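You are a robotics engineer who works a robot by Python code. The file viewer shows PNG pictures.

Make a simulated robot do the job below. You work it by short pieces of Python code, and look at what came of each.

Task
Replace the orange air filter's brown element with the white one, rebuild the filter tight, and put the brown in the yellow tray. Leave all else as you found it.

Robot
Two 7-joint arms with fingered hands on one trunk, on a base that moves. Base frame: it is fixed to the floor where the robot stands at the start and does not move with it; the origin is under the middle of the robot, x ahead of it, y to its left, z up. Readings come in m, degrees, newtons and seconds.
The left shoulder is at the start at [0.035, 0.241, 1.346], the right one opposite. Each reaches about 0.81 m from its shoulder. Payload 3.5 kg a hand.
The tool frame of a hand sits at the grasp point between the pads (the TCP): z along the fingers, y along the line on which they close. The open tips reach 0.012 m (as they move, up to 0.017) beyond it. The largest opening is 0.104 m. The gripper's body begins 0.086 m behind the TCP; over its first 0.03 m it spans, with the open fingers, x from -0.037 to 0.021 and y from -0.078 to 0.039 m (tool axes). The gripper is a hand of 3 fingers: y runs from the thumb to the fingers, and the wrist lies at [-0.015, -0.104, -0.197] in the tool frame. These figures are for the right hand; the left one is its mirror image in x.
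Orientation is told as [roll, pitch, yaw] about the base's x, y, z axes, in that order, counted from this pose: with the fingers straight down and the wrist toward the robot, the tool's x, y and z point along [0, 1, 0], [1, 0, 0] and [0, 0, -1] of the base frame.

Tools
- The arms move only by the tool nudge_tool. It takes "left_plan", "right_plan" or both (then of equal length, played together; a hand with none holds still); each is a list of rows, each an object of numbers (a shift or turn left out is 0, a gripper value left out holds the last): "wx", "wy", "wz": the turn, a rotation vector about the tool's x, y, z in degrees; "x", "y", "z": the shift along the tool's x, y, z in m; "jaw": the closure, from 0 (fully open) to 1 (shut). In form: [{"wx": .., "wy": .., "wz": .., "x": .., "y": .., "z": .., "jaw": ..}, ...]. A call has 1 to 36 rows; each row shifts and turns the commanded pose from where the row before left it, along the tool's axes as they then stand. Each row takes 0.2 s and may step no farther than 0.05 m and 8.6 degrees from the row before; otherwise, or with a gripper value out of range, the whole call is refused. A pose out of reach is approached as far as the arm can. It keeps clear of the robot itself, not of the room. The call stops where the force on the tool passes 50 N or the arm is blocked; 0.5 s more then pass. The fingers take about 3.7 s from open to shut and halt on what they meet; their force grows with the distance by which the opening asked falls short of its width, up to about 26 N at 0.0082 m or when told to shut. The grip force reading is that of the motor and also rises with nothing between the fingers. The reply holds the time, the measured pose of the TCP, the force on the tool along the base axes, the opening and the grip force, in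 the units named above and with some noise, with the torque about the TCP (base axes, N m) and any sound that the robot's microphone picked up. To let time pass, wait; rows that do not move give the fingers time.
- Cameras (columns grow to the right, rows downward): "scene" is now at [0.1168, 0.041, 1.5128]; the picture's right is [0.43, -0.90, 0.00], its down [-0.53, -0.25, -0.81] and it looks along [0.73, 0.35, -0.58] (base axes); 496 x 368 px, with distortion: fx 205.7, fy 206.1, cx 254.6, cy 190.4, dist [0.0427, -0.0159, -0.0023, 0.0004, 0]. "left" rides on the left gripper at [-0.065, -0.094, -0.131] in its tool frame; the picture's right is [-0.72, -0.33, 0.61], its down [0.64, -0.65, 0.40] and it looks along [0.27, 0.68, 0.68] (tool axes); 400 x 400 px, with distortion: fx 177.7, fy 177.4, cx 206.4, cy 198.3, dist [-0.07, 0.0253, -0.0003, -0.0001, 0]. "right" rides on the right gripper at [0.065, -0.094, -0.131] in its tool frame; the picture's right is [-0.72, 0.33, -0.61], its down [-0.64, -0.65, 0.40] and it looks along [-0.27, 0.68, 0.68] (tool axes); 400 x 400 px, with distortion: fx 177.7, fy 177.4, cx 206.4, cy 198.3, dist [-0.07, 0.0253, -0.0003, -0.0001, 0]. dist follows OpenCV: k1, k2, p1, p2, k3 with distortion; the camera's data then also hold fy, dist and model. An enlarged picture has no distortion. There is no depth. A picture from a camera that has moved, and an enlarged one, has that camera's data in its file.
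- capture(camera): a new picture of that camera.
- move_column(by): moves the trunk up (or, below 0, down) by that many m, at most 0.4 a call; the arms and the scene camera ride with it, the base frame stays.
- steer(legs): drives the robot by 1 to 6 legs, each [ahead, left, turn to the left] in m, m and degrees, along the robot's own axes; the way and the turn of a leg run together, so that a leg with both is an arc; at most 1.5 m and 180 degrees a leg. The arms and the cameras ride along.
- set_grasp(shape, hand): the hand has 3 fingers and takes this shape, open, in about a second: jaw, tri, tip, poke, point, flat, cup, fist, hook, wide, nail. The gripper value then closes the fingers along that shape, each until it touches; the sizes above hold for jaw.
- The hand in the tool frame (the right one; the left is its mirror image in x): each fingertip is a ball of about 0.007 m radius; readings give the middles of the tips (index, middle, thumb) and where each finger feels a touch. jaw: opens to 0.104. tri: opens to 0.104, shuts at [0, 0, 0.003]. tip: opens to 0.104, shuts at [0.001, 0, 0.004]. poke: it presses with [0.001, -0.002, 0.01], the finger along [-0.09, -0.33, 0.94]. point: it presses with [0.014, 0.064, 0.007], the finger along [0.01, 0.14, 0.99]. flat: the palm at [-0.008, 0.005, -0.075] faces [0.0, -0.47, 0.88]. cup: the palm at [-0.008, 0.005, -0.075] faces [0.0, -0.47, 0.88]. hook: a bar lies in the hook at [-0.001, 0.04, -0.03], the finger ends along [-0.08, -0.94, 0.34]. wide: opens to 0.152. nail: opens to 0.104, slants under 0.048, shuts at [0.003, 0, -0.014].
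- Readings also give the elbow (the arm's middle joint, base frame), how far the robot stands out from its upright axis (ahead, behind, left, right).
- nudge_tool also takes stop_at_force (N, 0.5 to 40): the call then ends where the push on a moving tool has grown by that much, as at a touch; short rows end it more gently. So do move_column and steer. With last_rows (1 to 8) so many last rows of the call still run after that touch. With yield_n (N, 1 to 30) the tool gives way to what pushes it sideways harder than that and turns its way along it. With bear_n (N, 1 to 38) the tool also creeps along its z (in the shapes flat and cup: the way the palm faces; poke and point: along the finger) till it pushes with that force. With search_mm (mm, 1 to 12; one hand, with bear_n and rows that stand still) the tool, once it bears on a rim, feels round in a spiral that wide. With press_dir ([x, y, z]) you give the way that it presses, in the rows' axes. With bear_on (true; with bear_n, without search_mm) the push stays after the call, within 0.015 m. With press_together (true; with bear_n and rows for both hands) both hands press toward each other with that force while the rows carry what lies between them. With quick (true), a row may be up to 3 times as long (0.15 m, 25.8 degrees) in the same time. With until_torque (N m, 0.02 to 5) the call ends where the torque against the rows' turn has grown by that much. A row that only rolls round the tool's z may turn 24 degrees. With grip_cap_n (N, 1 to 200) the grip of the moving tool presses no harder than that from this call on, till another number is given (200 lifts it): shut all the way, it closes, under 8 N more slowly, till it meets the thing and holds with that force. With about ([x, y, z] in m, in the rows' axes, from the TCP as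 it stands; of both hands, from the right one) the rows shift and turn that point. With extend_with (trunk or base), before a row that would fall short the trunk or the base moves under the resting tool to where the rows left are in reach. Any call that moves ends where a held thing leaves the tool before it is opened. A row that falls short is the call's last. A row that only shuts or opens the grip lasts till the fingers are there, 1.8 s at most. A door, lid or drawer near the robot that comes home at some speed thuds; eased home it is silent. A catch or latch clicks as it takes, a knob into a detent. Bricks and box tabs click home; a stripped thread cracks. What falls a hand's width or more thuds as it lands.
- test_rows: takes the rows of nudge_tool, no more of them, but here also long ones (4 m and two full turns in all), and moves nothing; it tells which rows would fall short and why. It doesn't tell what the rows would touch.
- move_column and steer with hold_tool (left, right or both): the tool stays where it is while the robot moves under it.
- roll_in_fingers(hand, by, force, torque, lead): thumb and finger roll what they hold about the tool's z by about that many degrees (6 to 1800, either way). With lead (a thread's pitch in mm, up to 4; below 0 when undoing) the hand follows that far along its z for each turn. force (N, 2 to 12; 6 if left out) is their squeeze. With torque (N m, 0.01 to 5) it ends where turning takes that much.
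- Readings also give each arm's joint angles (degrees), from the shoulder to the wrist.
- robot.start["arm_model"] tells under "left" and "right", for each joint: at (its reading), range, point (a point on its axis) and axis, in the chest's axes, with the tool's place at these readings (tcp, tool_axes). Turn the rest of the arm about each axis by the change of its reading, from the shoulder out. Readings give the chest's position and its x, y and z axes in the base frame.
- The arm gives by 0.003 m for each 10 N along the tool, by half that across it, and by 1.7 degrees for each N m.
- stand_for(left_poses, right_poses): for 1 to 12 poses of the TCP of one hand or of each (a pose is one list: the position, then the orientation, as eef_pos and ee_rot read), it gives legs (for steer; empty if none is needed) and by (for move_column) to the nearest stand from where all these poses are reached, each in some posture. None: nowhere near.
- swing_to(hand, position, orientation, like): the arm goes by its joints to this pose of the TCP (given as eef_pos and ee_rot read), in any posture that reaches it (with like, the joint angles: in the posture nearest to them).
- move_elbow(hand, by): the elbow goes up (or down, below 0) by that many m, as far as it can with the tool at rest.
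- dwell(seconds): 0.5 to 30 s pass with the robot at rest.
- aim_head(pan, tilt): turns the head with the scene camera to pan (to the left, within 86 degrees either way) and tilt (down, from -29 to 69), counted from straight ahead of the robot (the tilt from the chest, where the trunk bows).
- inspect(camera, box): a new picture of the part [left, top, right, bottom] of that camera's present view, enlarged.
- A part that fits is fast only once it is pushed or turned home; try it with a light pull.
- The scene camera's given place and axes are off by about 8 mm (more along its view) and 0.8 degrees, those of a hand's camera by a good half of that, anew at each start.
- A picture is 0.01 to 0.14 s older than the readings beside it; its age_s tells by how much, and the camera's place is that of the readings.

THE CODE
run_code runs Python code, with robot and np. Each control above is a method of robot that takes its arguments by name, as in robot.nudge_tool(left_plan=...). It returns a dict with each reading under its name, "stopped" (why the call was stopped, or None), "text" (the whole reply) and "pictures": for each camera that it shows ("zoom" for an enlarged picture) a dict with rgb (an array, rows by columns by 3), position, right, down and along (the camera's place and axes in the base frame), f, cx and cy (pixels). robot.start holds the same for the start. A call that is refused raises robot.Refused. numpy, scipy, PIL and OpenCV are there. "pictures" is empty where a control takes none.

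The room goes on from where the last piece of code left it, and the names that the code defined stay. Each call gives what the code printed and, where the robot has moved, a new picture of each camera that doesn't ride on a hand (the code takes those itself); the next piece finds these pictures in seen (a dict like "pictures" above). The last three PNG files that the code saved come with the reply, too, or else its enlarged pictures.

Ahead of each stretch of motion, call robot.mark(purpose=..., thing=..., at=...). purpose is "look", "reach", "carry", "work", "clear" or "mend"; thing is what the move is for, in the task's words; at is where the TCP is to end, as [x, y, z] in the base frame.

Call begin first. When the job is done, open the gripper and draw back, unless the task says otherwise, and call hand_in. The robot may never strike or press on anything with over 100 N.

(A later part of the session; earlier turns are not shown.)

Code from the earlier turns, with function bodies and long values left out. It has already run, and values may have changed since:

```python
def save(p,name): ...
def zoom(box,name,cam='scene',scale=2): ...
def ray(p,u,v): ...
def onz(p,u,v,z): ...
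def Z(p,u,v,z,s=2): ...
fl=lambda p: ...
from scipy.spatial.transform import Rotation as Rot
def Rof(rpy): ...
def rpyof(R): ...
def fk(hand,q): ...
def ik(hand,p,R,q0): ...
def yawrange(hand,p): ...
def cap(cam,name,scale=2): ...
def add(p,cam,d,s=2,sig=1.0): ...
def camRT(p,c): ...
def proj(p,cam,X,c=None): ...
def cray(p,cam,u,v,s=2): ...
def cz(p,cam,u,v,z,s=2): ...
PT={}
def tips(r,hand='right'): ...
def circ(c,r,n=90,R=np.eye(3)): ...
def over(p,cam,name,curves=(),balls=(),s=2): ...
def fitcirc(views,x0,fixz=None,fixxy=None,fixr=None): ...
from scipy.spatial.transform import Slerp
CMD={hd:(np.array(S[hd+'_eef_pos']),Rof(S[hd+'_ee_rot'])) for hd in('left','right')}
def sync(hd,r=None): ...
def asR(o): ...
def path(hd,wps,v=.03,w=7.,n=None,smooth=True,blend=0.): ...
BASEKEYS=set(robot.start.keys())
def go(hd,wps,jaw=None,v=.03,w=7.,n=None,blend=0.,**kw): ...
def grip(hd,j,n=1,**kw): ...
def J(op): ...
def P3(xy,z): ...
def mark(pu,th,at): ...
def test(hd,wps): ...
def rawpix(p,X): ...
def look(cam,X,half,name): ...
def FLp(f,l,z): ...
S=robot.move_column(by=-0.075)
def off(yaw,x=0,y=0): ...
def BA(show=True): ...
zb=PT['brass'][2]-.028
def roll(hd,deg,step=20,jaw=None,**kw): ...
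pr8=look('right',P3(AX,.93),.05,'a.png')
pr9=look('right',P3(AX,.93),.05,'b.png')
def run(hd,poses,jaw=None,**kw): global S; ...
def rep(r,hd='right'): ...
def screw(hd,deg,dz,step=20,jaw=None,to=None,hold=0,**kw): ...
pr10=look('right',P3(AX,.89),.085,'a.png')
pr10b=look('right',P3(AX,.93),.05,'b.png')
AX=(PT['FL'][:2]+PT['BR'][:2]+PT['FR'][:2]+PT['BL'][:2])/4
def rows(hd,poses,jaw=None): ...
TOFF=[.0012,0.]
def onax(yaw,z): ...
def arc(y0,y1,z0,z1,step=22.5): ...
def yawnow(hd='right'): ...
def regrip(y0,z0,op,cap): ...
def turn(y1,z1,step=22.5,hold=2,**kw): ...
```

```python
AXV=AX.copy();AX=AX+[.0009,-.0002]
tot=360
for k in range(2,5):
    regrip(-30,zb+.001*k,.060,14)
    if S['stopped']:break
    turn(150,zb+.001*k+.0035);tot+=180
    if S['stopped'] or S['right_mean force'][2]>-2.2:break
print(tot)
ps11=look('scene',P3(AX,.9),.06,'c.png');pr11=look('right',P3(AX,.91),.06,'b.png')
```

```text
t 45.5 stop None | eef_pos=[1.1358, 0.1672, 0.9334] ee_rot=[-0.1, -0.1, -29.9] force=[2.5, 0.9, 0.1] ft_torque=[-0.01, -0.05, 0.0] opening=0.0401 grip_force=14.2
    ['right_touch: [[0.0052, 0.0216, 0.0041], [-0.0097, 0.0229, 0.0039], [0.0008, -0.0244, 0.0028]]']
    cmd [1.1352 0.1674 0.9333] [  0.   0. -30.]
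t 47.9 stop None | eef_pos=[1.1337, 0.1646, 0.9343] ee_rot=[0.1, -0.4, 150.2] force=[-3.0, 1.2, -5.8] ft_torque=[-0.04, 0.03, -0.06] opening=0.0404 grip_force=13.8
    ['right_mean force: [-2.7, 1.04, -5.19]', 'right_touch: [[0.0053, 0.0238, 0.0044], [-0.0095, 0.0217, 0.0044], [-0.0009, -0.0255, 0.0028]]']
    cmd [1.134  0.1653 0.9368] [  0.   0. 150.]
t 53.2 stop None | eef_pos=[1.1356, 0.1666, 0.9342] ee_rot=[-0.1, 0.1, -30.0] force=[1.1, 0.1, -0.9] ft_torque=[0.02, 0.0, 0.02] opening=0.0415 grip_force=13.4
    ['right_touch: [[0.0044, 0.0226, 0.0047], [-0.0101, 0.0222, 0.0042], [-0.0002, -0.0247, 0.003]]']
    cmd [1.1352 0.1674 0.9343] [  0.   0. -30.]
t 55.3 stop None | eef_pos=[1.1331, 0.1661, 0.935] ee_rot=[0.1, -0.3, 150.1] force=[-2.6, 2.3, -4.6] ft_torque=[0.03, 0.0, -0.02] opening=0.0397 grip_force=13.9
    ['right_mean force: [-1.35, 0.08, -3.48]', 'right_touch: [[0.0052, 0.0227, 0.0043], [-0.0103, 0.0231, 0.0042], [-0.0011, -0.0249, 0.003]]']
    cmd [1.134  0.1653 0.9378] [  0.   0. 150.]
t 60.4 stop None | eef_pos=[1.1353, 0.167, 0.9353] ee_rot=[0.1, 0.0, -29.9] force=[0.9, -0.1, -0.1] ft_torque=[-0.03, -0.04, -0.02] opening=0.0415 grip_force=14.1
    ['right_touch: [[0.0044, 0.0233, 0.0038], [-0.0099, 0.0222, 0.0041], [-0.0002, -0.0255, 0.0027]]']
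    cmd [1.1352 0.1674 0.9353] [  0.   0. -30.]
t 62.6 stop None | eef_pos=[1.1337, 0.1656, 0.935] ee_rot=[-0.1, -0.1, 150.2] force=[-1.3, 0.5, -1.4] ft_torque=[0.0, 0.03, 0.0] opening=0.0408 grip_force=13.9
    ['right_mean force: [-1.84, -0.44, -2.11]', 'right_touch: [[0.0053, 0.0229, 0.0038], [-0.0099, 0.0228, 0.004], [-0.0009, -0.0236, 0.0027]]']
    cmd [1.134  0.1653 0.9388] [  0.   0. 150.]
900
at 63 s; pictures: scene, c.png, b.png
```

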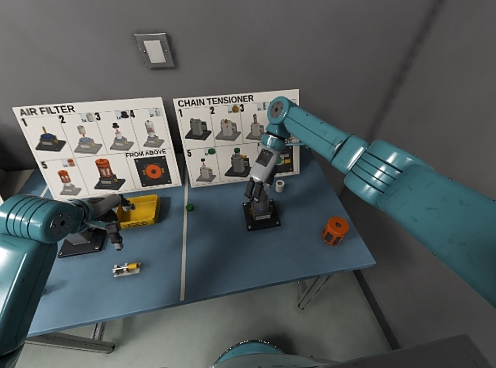

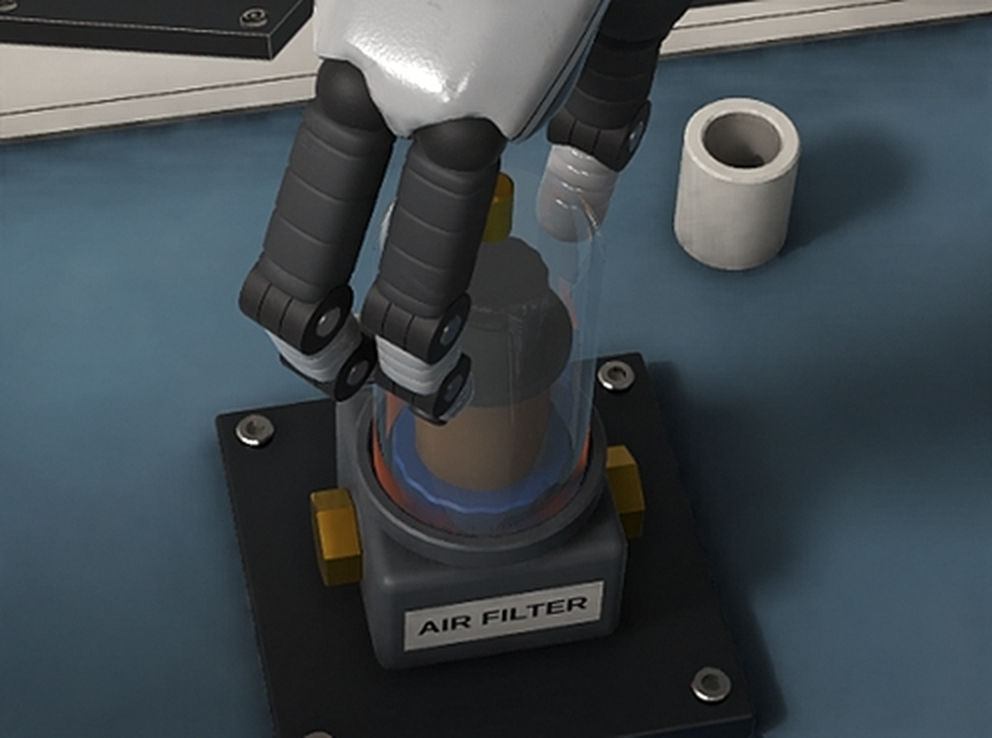

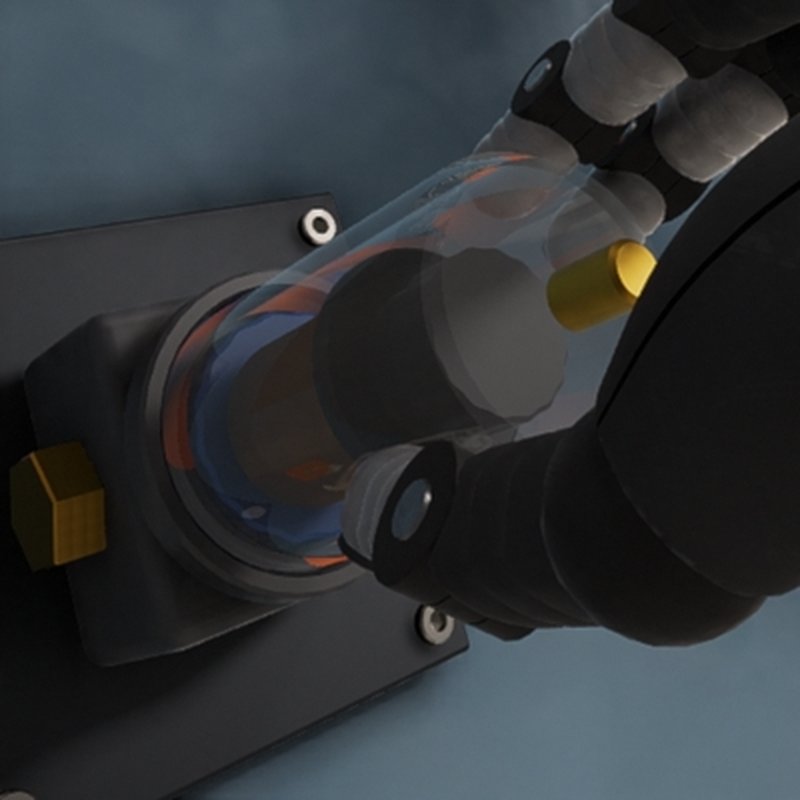

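```python
print(S['right_joint angles'],S['chest position'])
mark('carry','clear bowl of the air filter',CMD['right'][0]+[0,0,.01])
go('right',[(CMD['right'][0]+[0,0,.010],None)],n=4,stop_at_force=4)
ps11=look('scene',P3(AX,.9),.06,'c.png');pr11=look('right',P3(AX,.91),.06,'b.png')
```

```text
[70.7, 9.6, -58.7, 39.2, 90.1, -99.3, -107.0] [0.641, 0.1282, 1.2726]
t 63.6 stop stopped in row 3 (right hand): the force on the tool changed by as much as was asked; the commanded pose now lies on the row's line, as far along as the tool got | eef_pos=[1.1338, 0.1657, 0.935] ee_rot=[0.1, 0.1, 150.0] force=[-1.3, 0.2, -1.5] ft_torque=[0.05, 0.01, -0.06] opening=0.0406 grip_force=13.9
    ['right_touch: [[0.0052, 0.023, 0.0029], [-0.0107, 0.0227, 0.0036], [-0.001, -0.0245, 0.0032]]']
    cmd [1.134  0.1653 0.9388] [  0.   0. 150.]
at 64 s; pictures: scene, c.png, b.png
```

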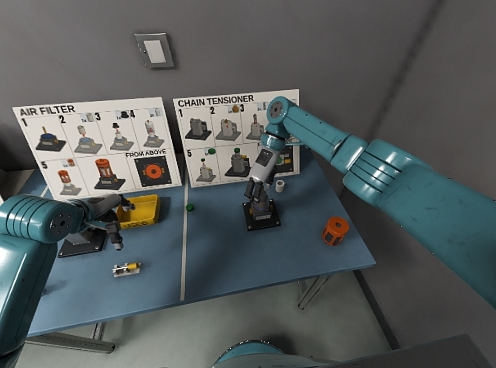

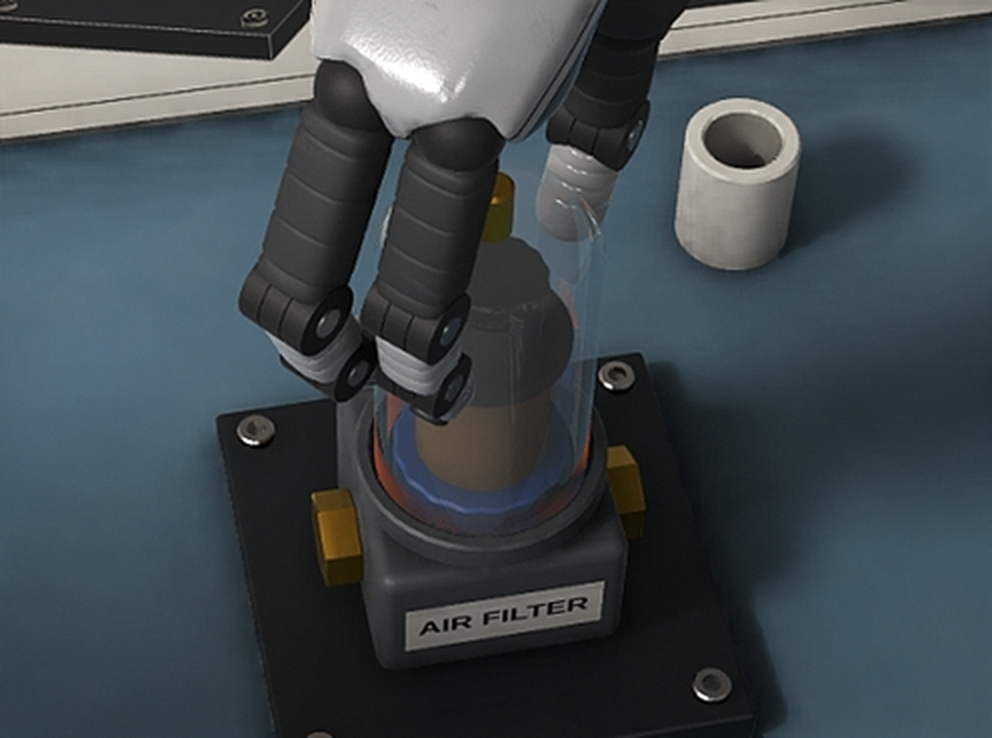

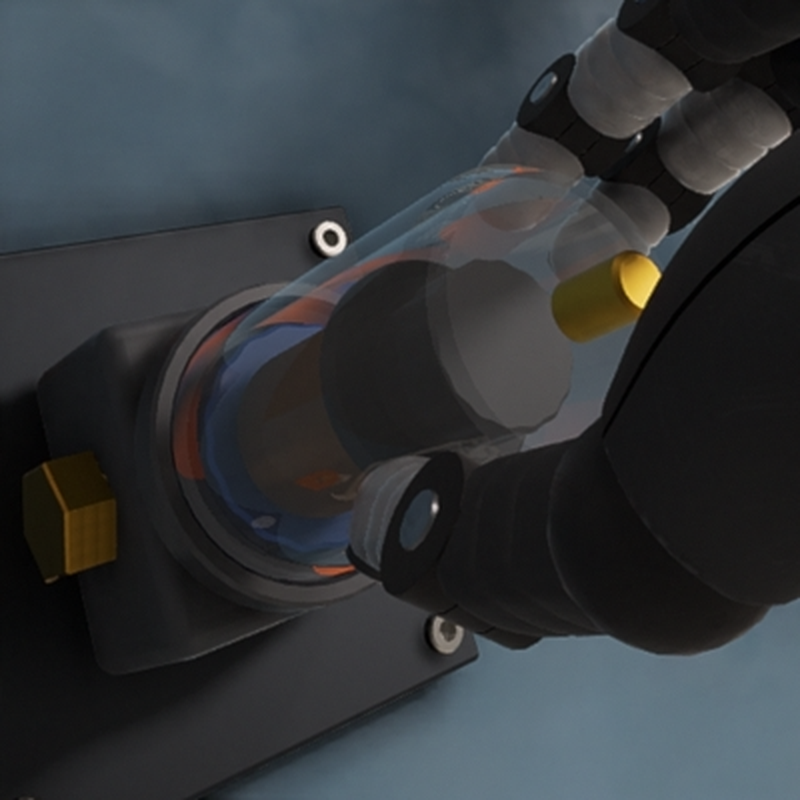

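```python
mark('work','clear bowl of the air filter',P3(AX,zb+.008))
CMD['right'][0][2]=.937
for k in range(5,8):
    regrip(-30,zb+.001*k,.060,14);z0=S['right_eef_pos'][2]
    if S['stopped']:break
    turn(150,zb+.001*k+.0045);tot+=180
    if S['stopped'] or S['right_mean force'][2]>-2.0:break
print(tot)
ps11=look('scene',P3(AX,.9),.06,'c.png');pr11=look('right',P3(AX,.91),.06,'b.png')
```

```text
t 68.1 stop None | eef_pos=[1.1356, 0.167, 0.9348] ee_rot=[-0.1, 0.1, -29.9] force=[1.6, 0.3, 0.1] ft_torque=[0.01, -0.01, -0.01] opening=0.0419 grip_force=13.7
    ['right_touch: [[0.0059, 0.0234, 0.0035], [-0.0096, 0.0224, 0.0046], [-0.0009, -0.0261, 0.0026]]']
    cmd [1.1352 0.1674 0.9363] [  0.   0. -30.]
t 70.6 stop None | eef_pos=[1.1337, 0.1656, 0.9389] ee_rot=[0.2, -0.1, 149.9] force=[-1.1, 0.8, -11.5] ft_torque=[0.02, -0.01, 0.01] opening=0.041 grip_force=13.9
    ['right_mean force: [-0.9, 0.9, -10.91]', 'right_touch: [[0.0062, 0.0228, 0.0038], [-0.0099, 0.0226, 0.0044], [-0.0019, -0.024, 0.003]]']
    cmd [1.134  0.1653 0.9408] [  0.   0. 150.]
t 76.0 stop None | eef_pos=[1.1349, 0.1673, 0.9367] ee_rot=[-0.2, 0.1, -29.9] force=[0.3, -0.5, 0.4] ft_torque=[-0.01, 0.0, -0.06] opening=0.0417 grip_force=13.7
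    ['right_touch: [[0.0056, 0.0226, 0.0039], [-0.0088, 0.0231, 0.0037], [0.0006, -0.0242, 0.0023]]']
    cmd [1.1352 0.1674 0.9373] [  0.   0. -30.]
t 78.4 stop None | eef_pos=[1.1326, 0.1651, 0.9426] ee_rot=[0.2, -0.3, 150.1] force=[-0.4, -0.4, -0.2] ft_torque=[0.01, -0.01, 0.0] opening=0.0395 grip_force=14.3
    ['right_mean force: [-0.16, -0.33, -0.41]', 'right_touch: [[0.0055, 0.0224, 0.0047], [-0.0086, 0.0236, 0.0042], [-0.0006, -0.0237, 0.0037]]']
    cmd [1.134  0.1653 0.9418] [  0.   0. 150.]
1260
at 78 s; pictures: scene, c.png, b.png
```

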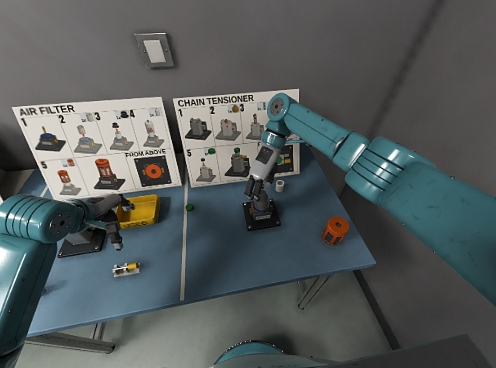

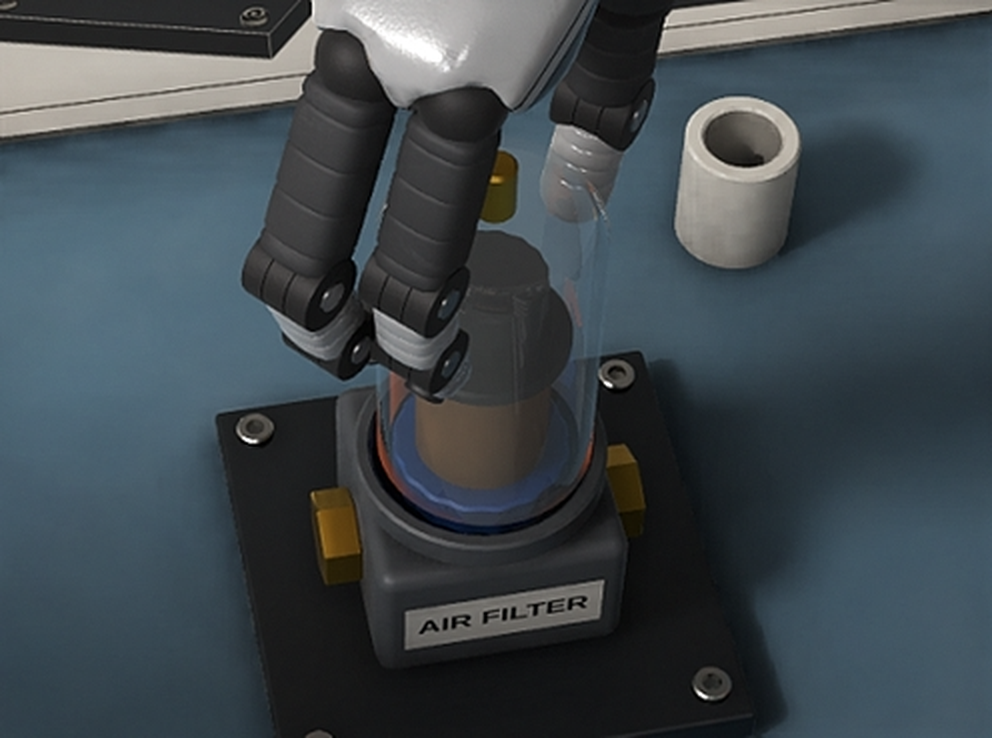

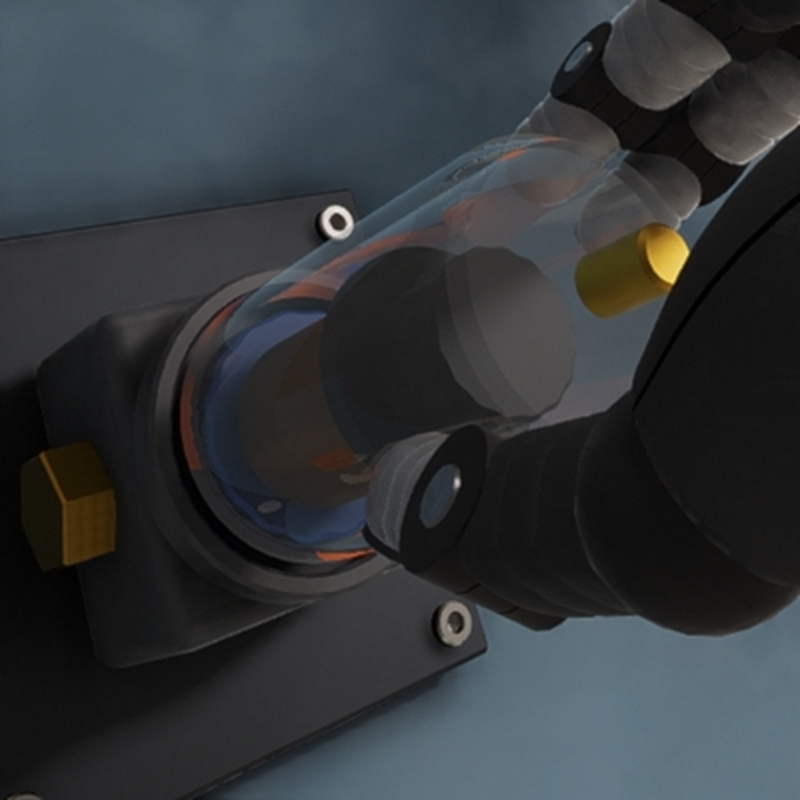

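```python
bs=FLp(1.0,-.25,0)
mark('carry','clear bowl of the air filter',P3(bs,.882))
p=CMD['right'][0]
go('right',[(P3(p,1.015),150)],v=.014)
if not S['stopped']:
    go('right',[(P3(bs*.6+P3(AX,0)*.4,1.012),115),(P3(bs,.96),85),(P3(bs,.896),80)],v=.028,w=8,blend=1)
    go('right',[(P3(bs,.872),80)],v=.003,stop_at_force=3)
B_set=(CMD['right'][0].copy(),np.array(S['right_eef_pos']))
pr12=look('right',P3(AX,.89),.07,'a.png');psb=look('scene',P3(bs,.87),.07,'b.png');ps12=look('scene',P3(AX,.89),.06,'c.png')
```

```text
t 80.1 stop None | eef_pos=[1.1343, 0.1632, 1.0166] ee_rot=[0.2, -0.2, 150.0] force=[-0.5, 0.5, -0.6] ft_torque=[0.01, -0.01, -0.01] opening=0.0395 grip_force=13.9
    ['right_touch: [[0.0042, 0.0227, 0.0045], [-0.009, 0.0231, 0.0041], [-0.0001, -0.0244, 0.0034]]']
    cmd [1.134  0.1653 1.015 ] [  0.   0. 150.]
t 83.0 stop None | eef_pos=[1.0269, 0.0658, 0.8977] ee_rot=[0.4, 0.1, 80.0] force=[0.5, 0.1, -0.4] ft_torque=[0.01, 0.01, -0.01] opening=0.0396 grip_force=13.3
    ['right_touch: [[0.0042, 0.0234, 0.0036], [-0.0085, 0.0227, 0.0038], [-0.001, -0.024, 0.0033]]']
    cmd [1.0286 0.0662 0.896 ] [ 0.  0. 80.]
t 85.0 stop stopped in row 8 (right hand): the force on the tool changed by as much as was asked; the commanded pose now lies on the row's line, as far along as the tool got | eef_pos=[1.0285, 0.0664, 0.8833] ee_rot=[0.3, 0.1, 79.9] force=[-0.6, 0.5, 1.1] ft_torque=[0.02, -0.02, 0.0] opening=0.0396 grip_force=14.2
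    ['right_touch: [[0.0034, 0.0228, 0.0048], [-0.009, 0.0237, 0.004], [-0.0004, -0.0247, 0.0035]]']
    cmd [1.0286 0.0662 0.8833] [ 0.  0. 80.]
at 85 s; pictures: scene, a.png, b.png, c.png
```

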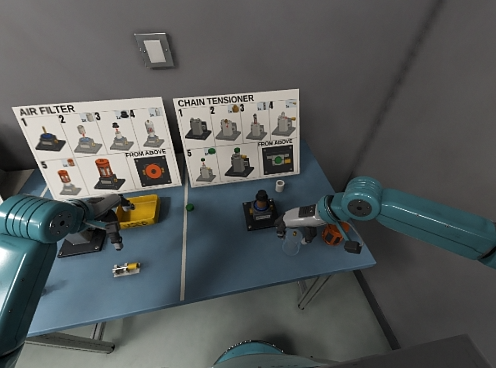

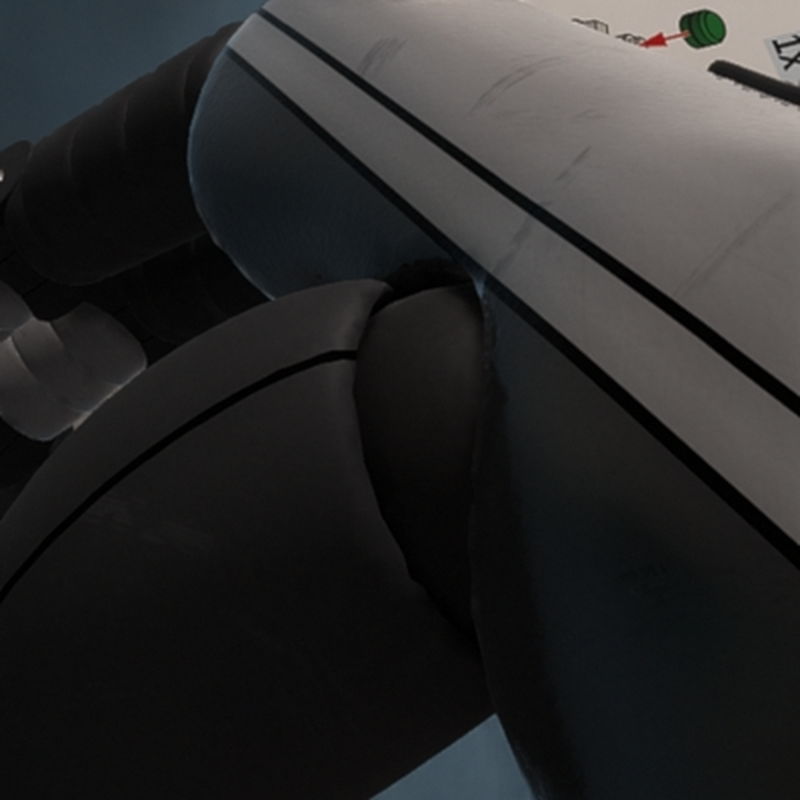

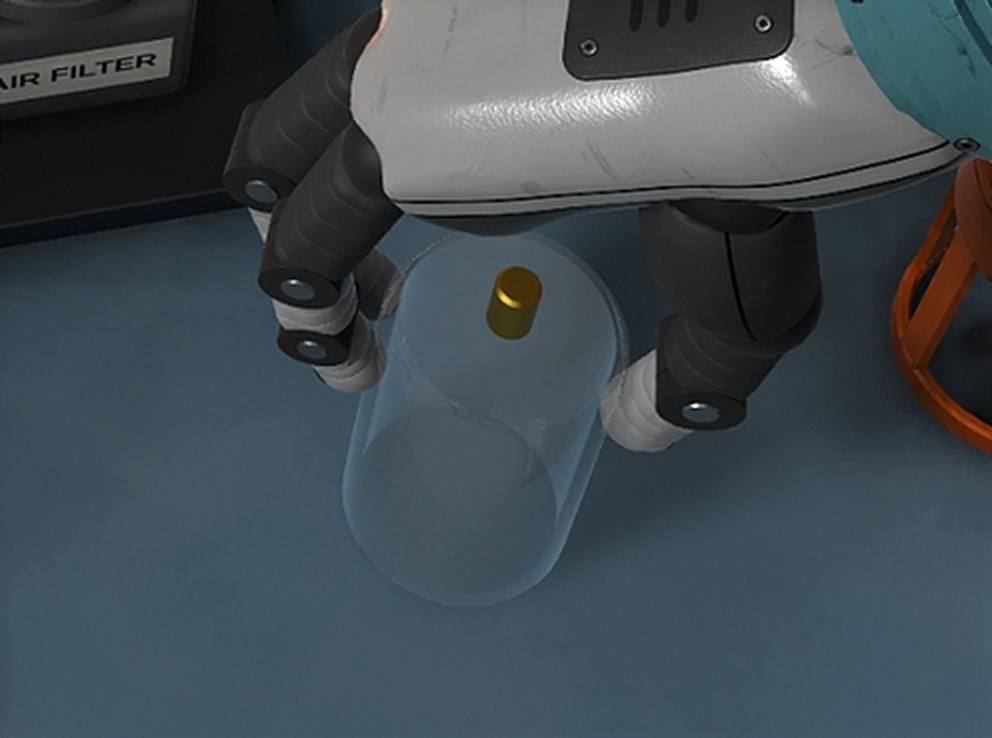

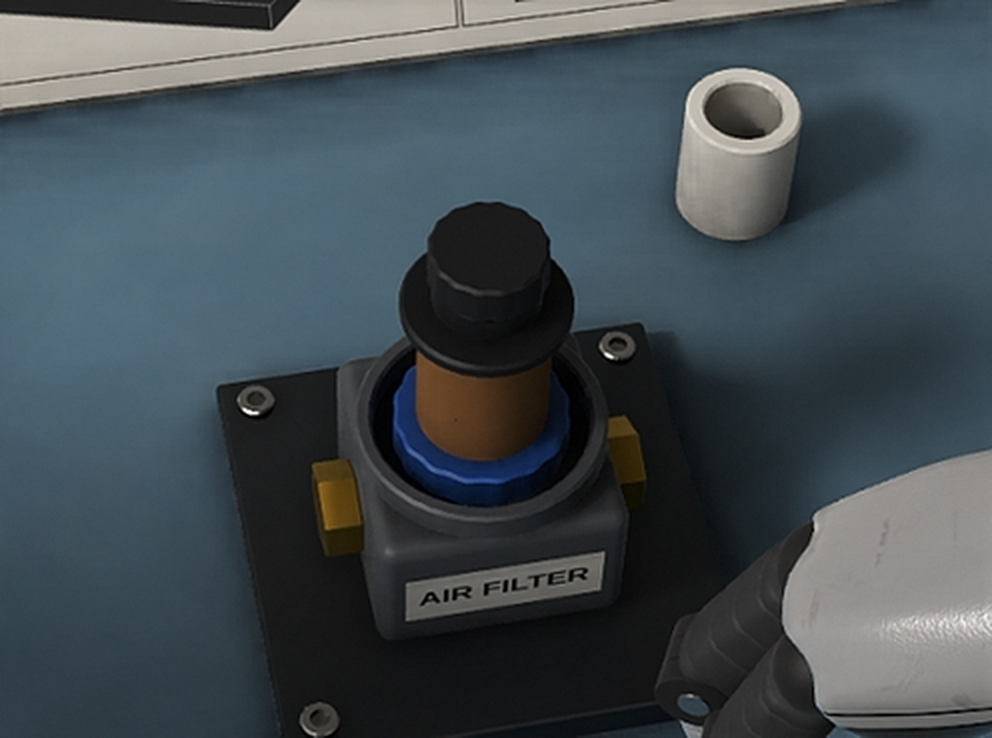

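```python
add(ps12,'scene',dict(BL=(255,400),BR=(617,344),FL=(319,718),white=(742,110)))
BA(False);AXV=(PT['FL'][:2]+PT['BR'][:2]+PT['FR'][:2]+PT['BL'][:2])/4;print(AXV,PT['white'],PT['FL'])
x0=[1.134,.166,.92,.015]
print('nut top',fitcirc([(ps12,'scene',[(428,247),(489,202),(551,247),(489,292)])],x0,fixxy=AXV))
print('nut top 2',fitcirc([(ps12,'scene',[(428,247),(489,202),(551,247),(489,292)]),(pr11,'right',[(440,320),(495,247),(574,355),(520,421)])],x0))
print('knurl low',fitcirc([(ps12,'scene',[(489,321)])],x0,fixxy=AXV,fixr=.0133))
print('flange top',fitcirc([(ps12,'scene',[(400,299),(574,299),(487,367)])],x0,fixxy=AXV))
print('flange bot',fitcirc([(ps12,'scene',[(487,376)])],x0,fixxy=AXV,fixr=.019))
print('brown bot',fitcirc([(ps12,'scene',[(483,460),(417,408),(549,408)])],x0,fixxy=AXV))
print('collar in',fitcirc([(ps12,'scene',[(483,507),(371,415),(594,415)])],x0,fixxy=AXV))
print('white bot',fitcirc([(ps12,'scene',[(733,240)])],[1.25,.11,.82,.015],fixxy=PT['white'][:2],fixr=.015))
print('bowl bot',fitcirc([(psb,'scene',[(342,490),(470,607),(390,578),(545,575)])],[1.03,.066,.82,.024],fixz=.82))
print('bowl brass',cz(psb,'scene',519,285,.9592-.9313+.8833))
```

```text
{'scene': array([ 0.0051,  0.0051,  0.0082,  0.0066, -0.0007, -0.0059]), 'right': array([ 0.0013,  0.0004, -0.0055, -0.007 , -0.0038,  0.001 ]), 'left': array([-0., -0., -0.,  0.,  0., -0.])} rms 0.3779509561604465
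[1.1337 0.1666] [1.2555 0.1108 0.8543] [1.0753 0.196  0.8317]
nut top (array([1.1337, 0.1666, 0.9353, 0.0128]), np.float64(0.32491315982094426))
nut top 2 (array([1.1343, 0.1672, 0.935 , 0.0126]), np.float64(1.1233452122722323))
knurl low (array([1.1337, 0.1666, 0.9266, 0.0133]), np.float64(3.504631401057834e-06))
flange top (array([1.1337, 0.1666, 0.9178, 0.0189]), np.float64(0.027203438300489602))
flange bot (array([1.1337, 0.1666, 0.9148, 0.019 ]), np.float64(3.940267480351256e-06))
brown bot (array([1.1337, 0.1666, 0.8785, 0.0151]), np.float64(0.24434846636658786))
collar in (array([1.1337, 0.1666, 0.8752, 0.0255]), np.float64(0.2387257657269215))
white bot (array([1.2555, 0.1108, 0.8198, 0.015 ]), np.float64(1.3593131151928839e-06))
bowl bot (array([1.0271, 0.0651, 0.82  , 0.0245]), np.float64(0.16282431637833217))
bowl brass [1.0279 0.0654 0.9112]
at 85 s; pictures: none, as the robot has not moved
```

```python
AX=AXV+[.0004,-.0002]
mark('clear','clear bowl of the air filter',P3(bs,.93))
grip('right',J(.062))
TOFF=[.0015,0]
zn=.9335
mark('reach','black nut of the air filter',P3(AX,zn))
t=onax(-30,zn)[0]
ps_=path('right',[(P3(bs,.935),72),(P3(bs*.5+t*.5,.972),25),(P3(t,.968),-15),(t,-30)],v=.018,w=8.2,blend=.7)
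run('right',ps_,[J(.062)]*5+[J(.042)]*(len(ps_)-5))
pr13=look('right',P3(AX,.92),.045,'a.png')
over(pr13,'right','a.png',[circ(P3(AXV,.935),.0128),circ(P3(AXV,.9178),.019)],tips(S))
```

```text
t 86.3 stop None | eef_pos=[1.0286, 0.0664, 0.883] ee_rot=[0.3, 0.1, 79.9] force=[-0.1, 0.4, 0.0] ft_torque=[0.02, -0.02, -0.01] opening=0.0606 grip_force=0.1
    ['right_mean force: [-0.1, -0.05, 0.24]']
    cmd [1.0286 0.0662 0.8833] [ 0.  0. 80.]
t 90.1 stop None | eef_pos=[1.1351, 0.1667, 0.9324] ee_rot=[0.0, 0.1, -30.1] force=[-1.2, -0.1, -0.1] ft_torque=[0.01, -0.02, 0.0] opening=0.0423 grip_force=0.1
    cmd [1.1349 0.1677 0.9335] [  0.   0. -30.]
at 90 s; pictures: scene, a.png
```

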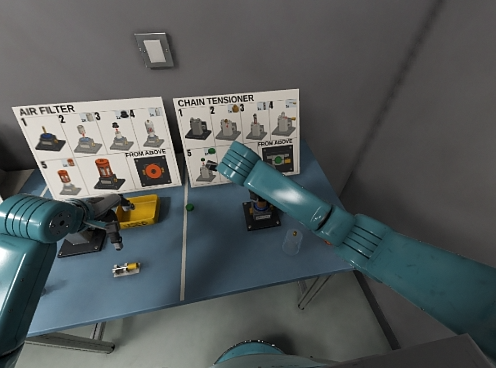

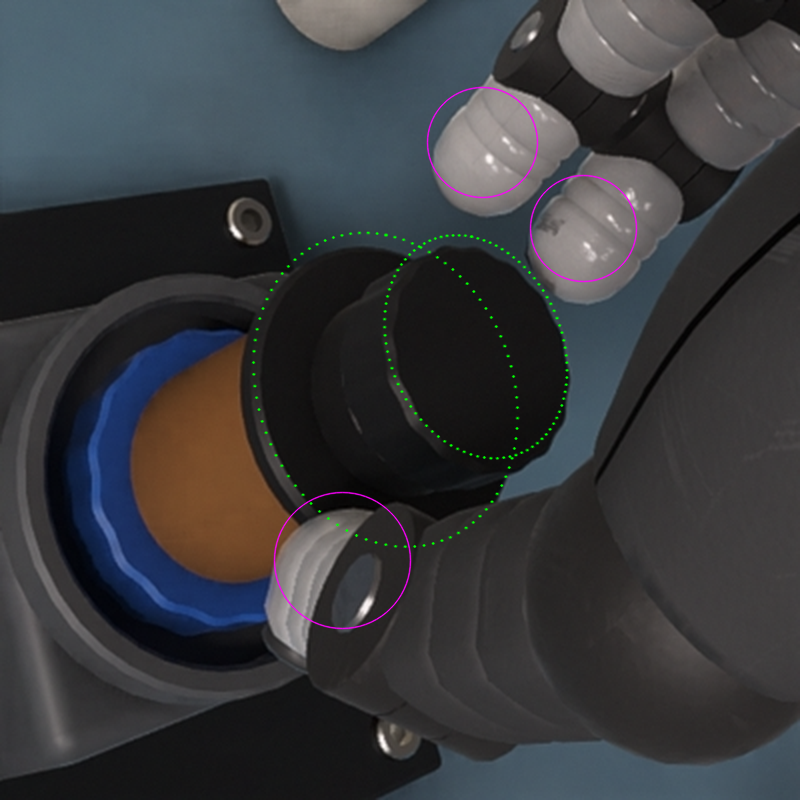

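```python
grip('right',1,grip_cap_n=22)
mark('work','black nut of the air filter',P3(AX,zn+.003))
a=arc(-30,10,zn,zn+.0002,10)+arc(10,150,zn+.0002,zn+.003,20)
run('right',a+[a[-1]]*2,until_torque=.8)
ps14=look('scene',P3(AX,.9),.06,'c.png');pr14=look('right',P3(AX,.92),.045,'b.png')
```

```text
t 91.8 stop None | eef_pos=[1.1352, 0.1664, 0.9321] ee_rot=[0.0, 0.0, -29.9] force=[0.5, -0.4, 1.0] ft_torque=[0.02, -0.03, 0.01] opening=0.0189 grip_force=17.2
    ['right_mean force: [0.54, -0.43, 0.09]', 'right_touch: [[0.0044, 0.0118, 0.0041], [-0.0078, 0.0099, 0.0039], [-0.0005, -0.012, 0.0028]]']
    cmd [1.1349 0.1677 0.9335] [  0.   0. -30.]
t 94.5 stop None | eef_pos=[1.1342, 0.1648, 0.9332] ee_rot=[-0.2, -0.3, 150.0] force=[3.6, 3.0, -3.7] ft_torque=[0.01, -0.01, -0.05] opening=0.0179 grip_force=22.2
    ['right_mean force: [3.35, 0.06, -3.21]', 'right_touch: [[0.003, 0.0126, 0.0045], [-0.0083, 0.0097, 0.0037], [-0.001, -0.0119, 0.0024]]']
    cmd [1.1334 0.1651 0.9365] [  0.   0. 150.]
at 95 s; pictures: scene, c.png, b.png
```

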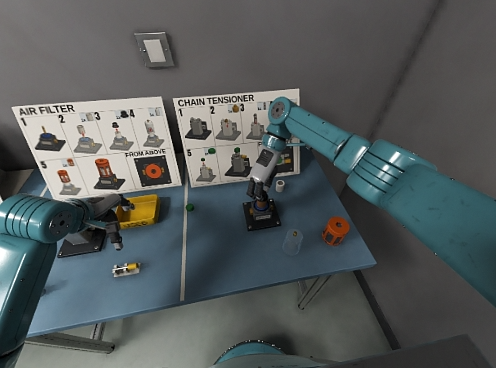

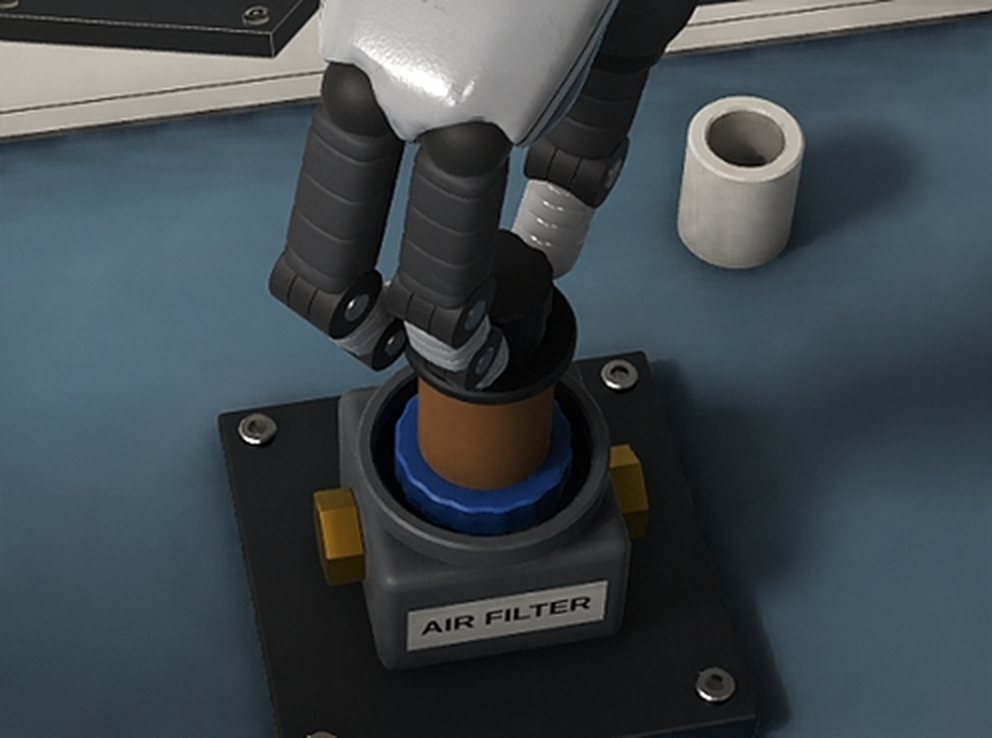

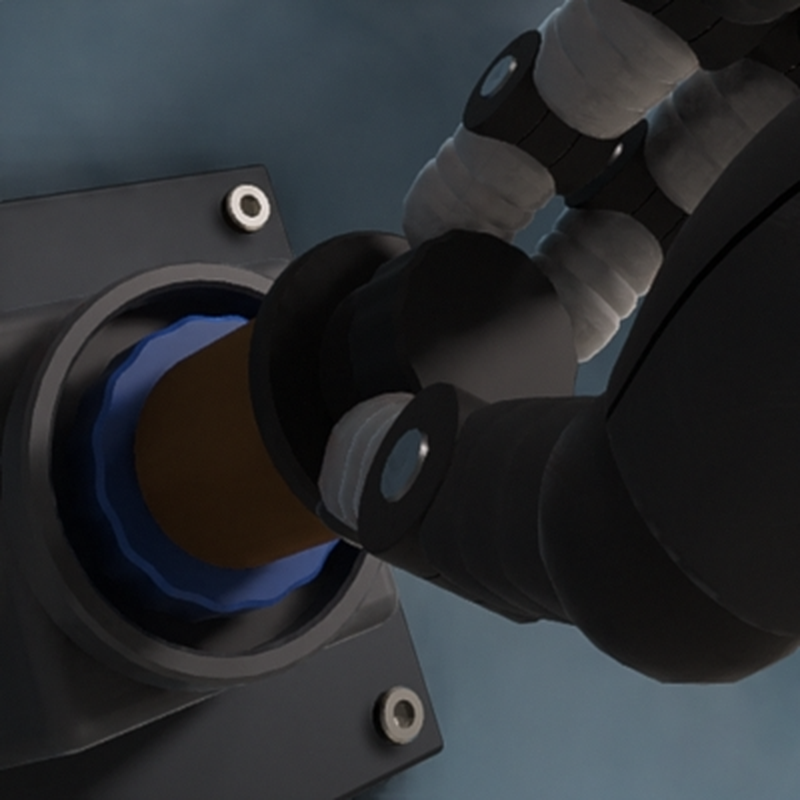

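```python
def brownlen(p):
    c=proj(p,'scene',P3(AXV,.895)+[-.015,-.001,0]);u=int(round(c[0]));v=int(round(c[1]))
    col=p['rgb'][v-45:v+45,u-1:u+5].astype(float).mean(1);m=np.clip((col[:,0]-col[:,2]-5)/25,0,1)
    return m.sum()/p['f']/(np.linalg.norm(proj(p,'scene',P3(AXV,.915))-proj(p,'scene',P3(AXV,.916)))/p['f'])
b0=brownlen(ps12);print(b0,brownlen(ps14)-b0)
totn=180;rise=(brownlen(ps14)-b0)/1000
for k in range(1,5):
    z=zn+float(np.clip(rise,.0004*k,.0011*k))
    regrip(-30,z,.037,12)
    if S['stopped']:break
    turn(150,z+.0035);totn+=180
    ps14=look('scene',P3(AX,.9),.06,'c.png');rise=(brownlen(ps14)-b0)/1000;print(totn,'rise',rise)
    if S['stopped'] or S['right_mean force'][2]>-1.5:break
pr14=look('right',P3(AX,.92),.045,'b.png')
```

```text
28.702370761743964 0.5691313534492579
t 99.7 stop None | eef_pos=[1.1354, 0.1688, 0.935] ee_rot=[-0.1, 0.1, -30.0] force=[2.4, 0.7, 0.2] ft_torque=[-0.01, -0.04, 0.05] opening=0.0205 grip_force=11.9
    ['right_touch: [[0.0043, 0.0113, 0.0037], [-0.0083, 0.0108, 0.0032], [-0.0001, -0.0116, 0.0021]]']
    cmd [1.1349 0.1677 0.9341] [  0.   0. -30.]
t 101.8 stop None | eef_pos=[1.1327, 0.1654, 0.9355] ee_rot=[0.1, -0.4, 150.0] force=[4.7, 3.0, -6.2] ft_torque=[0.03, -0.08, -0.03] opening=0.0195 grip_force=12.2
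    ['right_mean force: [3.8, -0.85, -6.18]', 'right_touch: [[0.0028, 0.0114, 0.0032], [-0.0098, 0.0109, 0.0044], [-0.0007, -0.0133, 0.0028]]']
    cmd [1.1334 0.1651 0.9376] [  0.   0. 150.]
360 rise 0.001153155427584405
t 107.2 stop None | eef_pos=[1.1343, 0.1678, 0.9336] ee_rot=[-0.1, 0.3, -30.3] force=[0.1, -0.2, 0.2] ft_torque=[0.02, -0.01, -0.01] opening=0.0183 grip_force=9.2
    ['right_touch: [[0.0053, 0.0134, 0.0048], [-0.0087, 0.0107, 0.0033], [0.0008, -0.0122, 0.003]]']
    cmd [1.1349 0.1677 0.9347] [  0.   0. -30.]
t 109.3 stop None | eef_pos=[1.1336, 0.1653, 0.9351] ee_rot=[-0.1, -0.6, 149.8] force=[7.0, 1.3, -4.1] ft_torque=[-0.06, -0.05, -0.04] opening=0.0187 grip_force=11.4
    ['right_mean force: [5.48, -0.83, -4.08]', 'right_touch: [[0.0037, 0.0114, 0.0024], [-0.008, 0.011, 0.0044], [-0.0016, -0.0133, 0.0037]]']
    cmd [1.1334 0.1651 0.9382] [  0.   0. 150.]
540 rise 0.0018993363024753158
t 114.8 stop None | eef_pos=[1.1343, 0.1687, 0.9356] ee_rot=[-0.1, 0.0, -30.0] force=[2.0, 0.4, -0.3] ft_torque=[0.01, -0.05, 0.01] opening=0.0181 grip_force=12.3
    ['right_touch: [[0.0042, 0.0126, 0.0054], [-0.0086, 0.0123, 0.0035], [-0.0012, -0.0114, 0.0025]]']
    cmd [1.1349 0.1677 0.9354] [  0.   0. -30.]
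t 117.0 stop None | eef_pos=[1.1325, 0.165, 0.9367] ee_rot=[0.2, -0.6, 149.7] force=[2.9, 0.2, -5.5] ft_torque=[0.01, -0.02, 0.01] opening=0.0165 grip_force=11.9
    ['right_mean force: [2.79, -2.57, -4.36]', 'right_touch: [[0.0036, 0.0114, 0.0049], [-0.009, 0.0109, 0.0027], [-0.0014, -0.0138, 0.003]]']
    cmd [1.1334 0.1651 0.9389] [  0.   0. 150.]
720 rise 0.0026517765493846318
t 122.9 stop None | eef_pos=[1.1334, 0.1675, 0.9337] ee_rot=[-0.3, 0.1, -30.1] force=[-0.6, -0.3, 0.2] ft_torque=[0.03, -0.03, -0.01] opening=0.0222 grip_force=9.0
    ['right_touch: [[0.0043, 0.0143, 0.0033], [-0.0076, 0.0123, 0.0038], [-0.0016, -0.0112, 0.0028]]']
    cmd [1.1349 0.1677 0.9362] [  0.   0. -30.]
t 125.1 stop None | eef_pos=[1.1355, 0.1648, 0.9364] ee_rot=[-0.1, -0.4, 149.6] force=[3.8, 0.2, -6.8] ft_torque=[0.0, -0.01, -0.05] opening=0.0197 grip_force=11.6
    ['right_mean force: [4.28, -2.54, -6.28]', 'right_touch: [[0.0038, 0.0117, 0.0024], [-0.0082, 0.0126, 0.0026], [-0.0003, -0.0116, 0.0033]]']
    cmd [1.1334 0.1651 0.9397] [  0.   0. 150.]
900 rise 0.003257409407295949
at 125 s; pictures: scene, c.png, b.png
```

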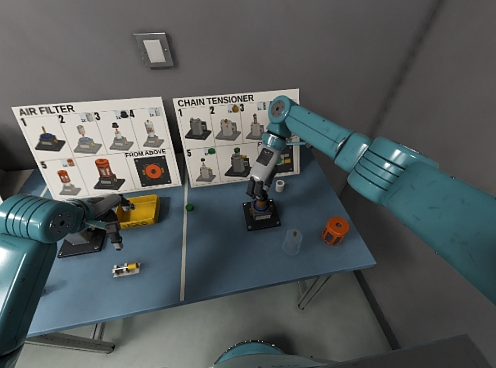

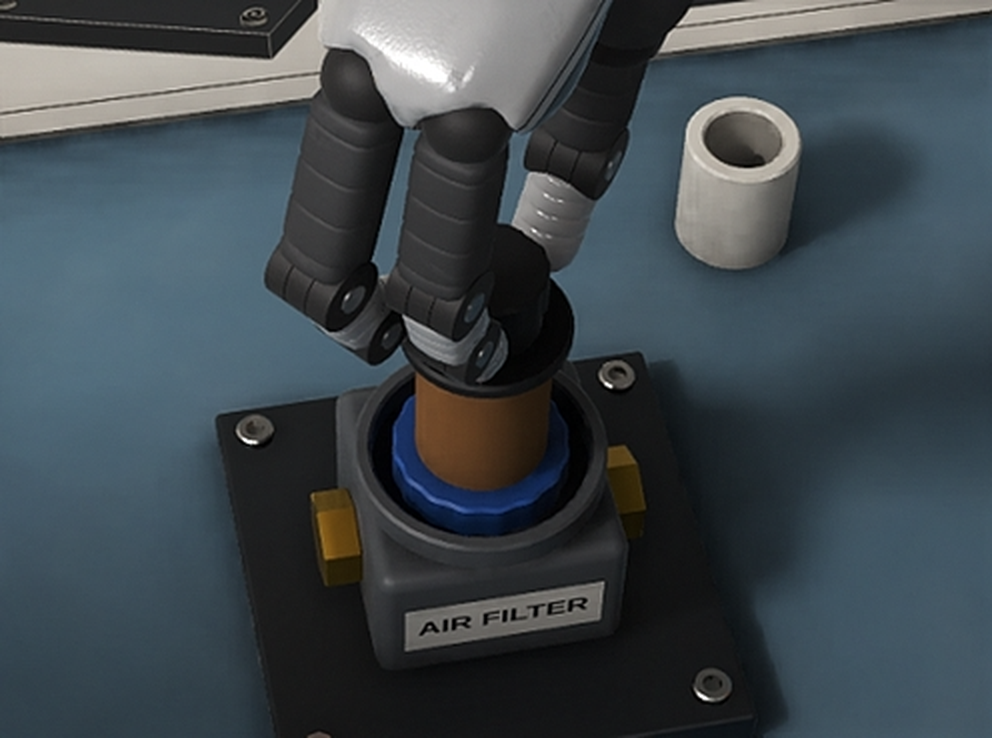

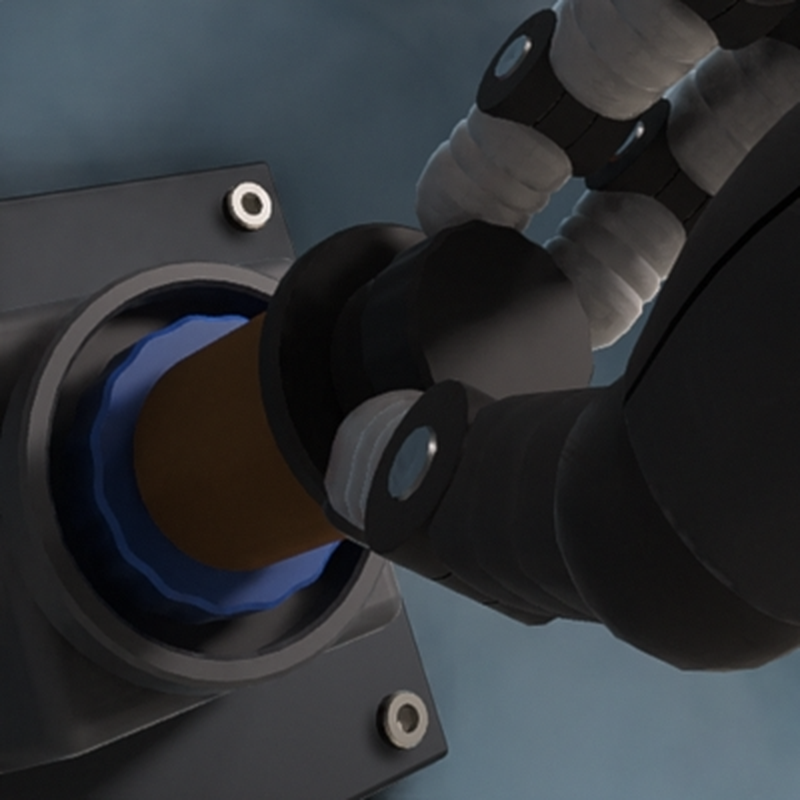

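```python
AX=AX+[.0007,-.0003];CMD['right'][0][2]-=.001
for k in range(5,10):
    z=zn+float(np.clip(rise,.0004*k,.0008*k))
    regrip(-30,z,.036,12);zgrab=z;rise_grab=rise
    if S['stopped']:break
    turn(150,z+.0035);totn+=180
    ps14=look('scene',P3(AX,.9),.06,'c.png');rise=(brownlen(ps14)-b0)/1000;print(totn,'rise',rise)
    if S['stopped'] or S['right_mean force'][2]>-1.5:break
pr14=look('right',P3(AX,.92),.045,'b.png')
```

```text
t 130.4 stop None | eef_pos=[1.1343, 0.1691, 0.9371] ee_rot=[0.0, 0.3, -30.0] force=[-0.6, 2.1, 0.1] ft_torque=[0.0, 0.0, 0.02] opening=0.0209 grip_force=8.7
    ['right_touch: [[0.0046, 0.0136, 0.0042], [-0.0071, 0.0134, 0.0027], [0.0001, -0.0116, 0.0032]]']
    cmd [1.1356 0.1674 0.9368] [  0.   0. -30.]
t 132.8 stop None | eef_pos=[1.1349, 0.1643, 0.9395] ee_rot=[-0.3, -0.4, 149.7] force=[4.1, -0.6, -4.7] ft_torque=[0.0, -0.04, -0.01] opening=0.0204 grip_force=12.1
    ['right_mean force: [4.07, -2.19, -4.64]', 'right_touch: [[0.0043, 0.0122, 0.0026], [-0.0085, 0.012, 0.0027], [-0.0005, -0.0119, 0.0025]]']
    cmd [1.1341 0.1648 0.9403] [  0.   0. 150.]
1080 rise 0.003623465051483329
t 138.3 stop None | eef_pos=[1.1345, 0.1669, 0.9366] ee_rot=[-0.3, -0.2, -29.9] force=[1.8, 0.0, 0.2] ft_torque=[0.06, -0.02, -0.02] opening=0.0193 grip_force=8.6
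    ['right_touch: [[0.0036, 0.0118, 0.004], [-0.0082, 0.0109, 0.0041], [0.0008, -0.0143, 0.0035]]']
    cmd [1.1356 0.1674 0.9371] [  0.   0. -30.]
t 140.5 stop None | eef_pos=[1.133, 0.164, 0.9395] ee_rot=[0.0, -0.4, 150.1] force=[1.0, 0.4, -5.3] ft_torque=[0.01, -0.01, -0.02] opening=0.0177 grip_force=12.0
    ['right_mean force: [1.33, -0.61, -4.43]', 'right_touch: [[0.0042, 0.0113, 0.0045], [-0.0076, 0.0099, 0.0028], [-0.0001, -0.0141, 0.002]]']
    cmd [1.1341 0.1648 0.9406] [  0.   0. 150.]
1260 rise 0.004069752129876271
t 145.5 stop None | eef_pos=[1.134, 0.1681, 0.936] ee_rot=[-0.2, -0.2, -29.9] force=[1.9, -1.6, -0.4] ft_torque=[-0.02, -0.08, -0.01] opening=0.0181 grip_force=9.4
    ['right_touch: [[0.005, 0.0112, 0.0048], [-0.0073, 0.0123, 0.0044], [0.0003, -0.0126, 0.0034]]']
    cmd [1.1356 0.1674 0.9376] [  0.   0. -30.]
t 147.7 stop None | eef_pos=[1.1333, 0.1661, 0.9383] ee_rot=[-0.1, -0.4, 150.0] force=[3.2, 1.6, -7.1] ft_torque=[0.01, -0.01, 0.01] opening=0.0171 grip_force=11.8
    ['right_mean force: [2.27, -1.17, -5.19]', 'right_touch: [[0.0048, 0.01, 0.0039], [-0.0078, 0.0102, 0.0027], [0.0002, -0.0142, 0.0033]]']
    cmd [1.1341 0.1648 0.9411] [  0.   0. 150.]
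1440 rise 0.004806469433624784
t 152.9 stop None | eef_pos=[1.1338, 0.1684, 0.9369] ee_rot=[-0.1, 0.0, -29.8] force=[-0.3, -1.6, -0.7] ft_torque=[0.01, -0.04, 0.01] opening=0.0204 grip_force=8.6
    ['right_touch: [[0.0037, 0.0122, 0.0054], [-0.0078, 0.012, 0.0036], [0.0011, -0.0109, 0.003]]']
    cmd [1.1356 0.1674 0.9383] [  0.   0. -30.]
t 155.1 stop None | eef_pos=[1.1335, 0.166, 0.9421] ee_rot=[-0.2, -0.4, 149.8] force=[2.9, -0.3, -0.1] ft_torque=[0.0, -0.01, 0.0] opening=0.018 grip_force=11.8
    ['right_mean force: [3.14, -2.05, -0.7]', 'right_touch: [[0.0036, 0.0125, 0.0022], [-0.0074, 0.0106, 0.0042], [0.0008, -0.0122, 0.0028]]']
    cmd [1.1341 0.1648 0.9418] [  0.   0. 150.]
1620 rise 0.006661826952115341
at 155 s; pictures: scene, c.png, b.png
```

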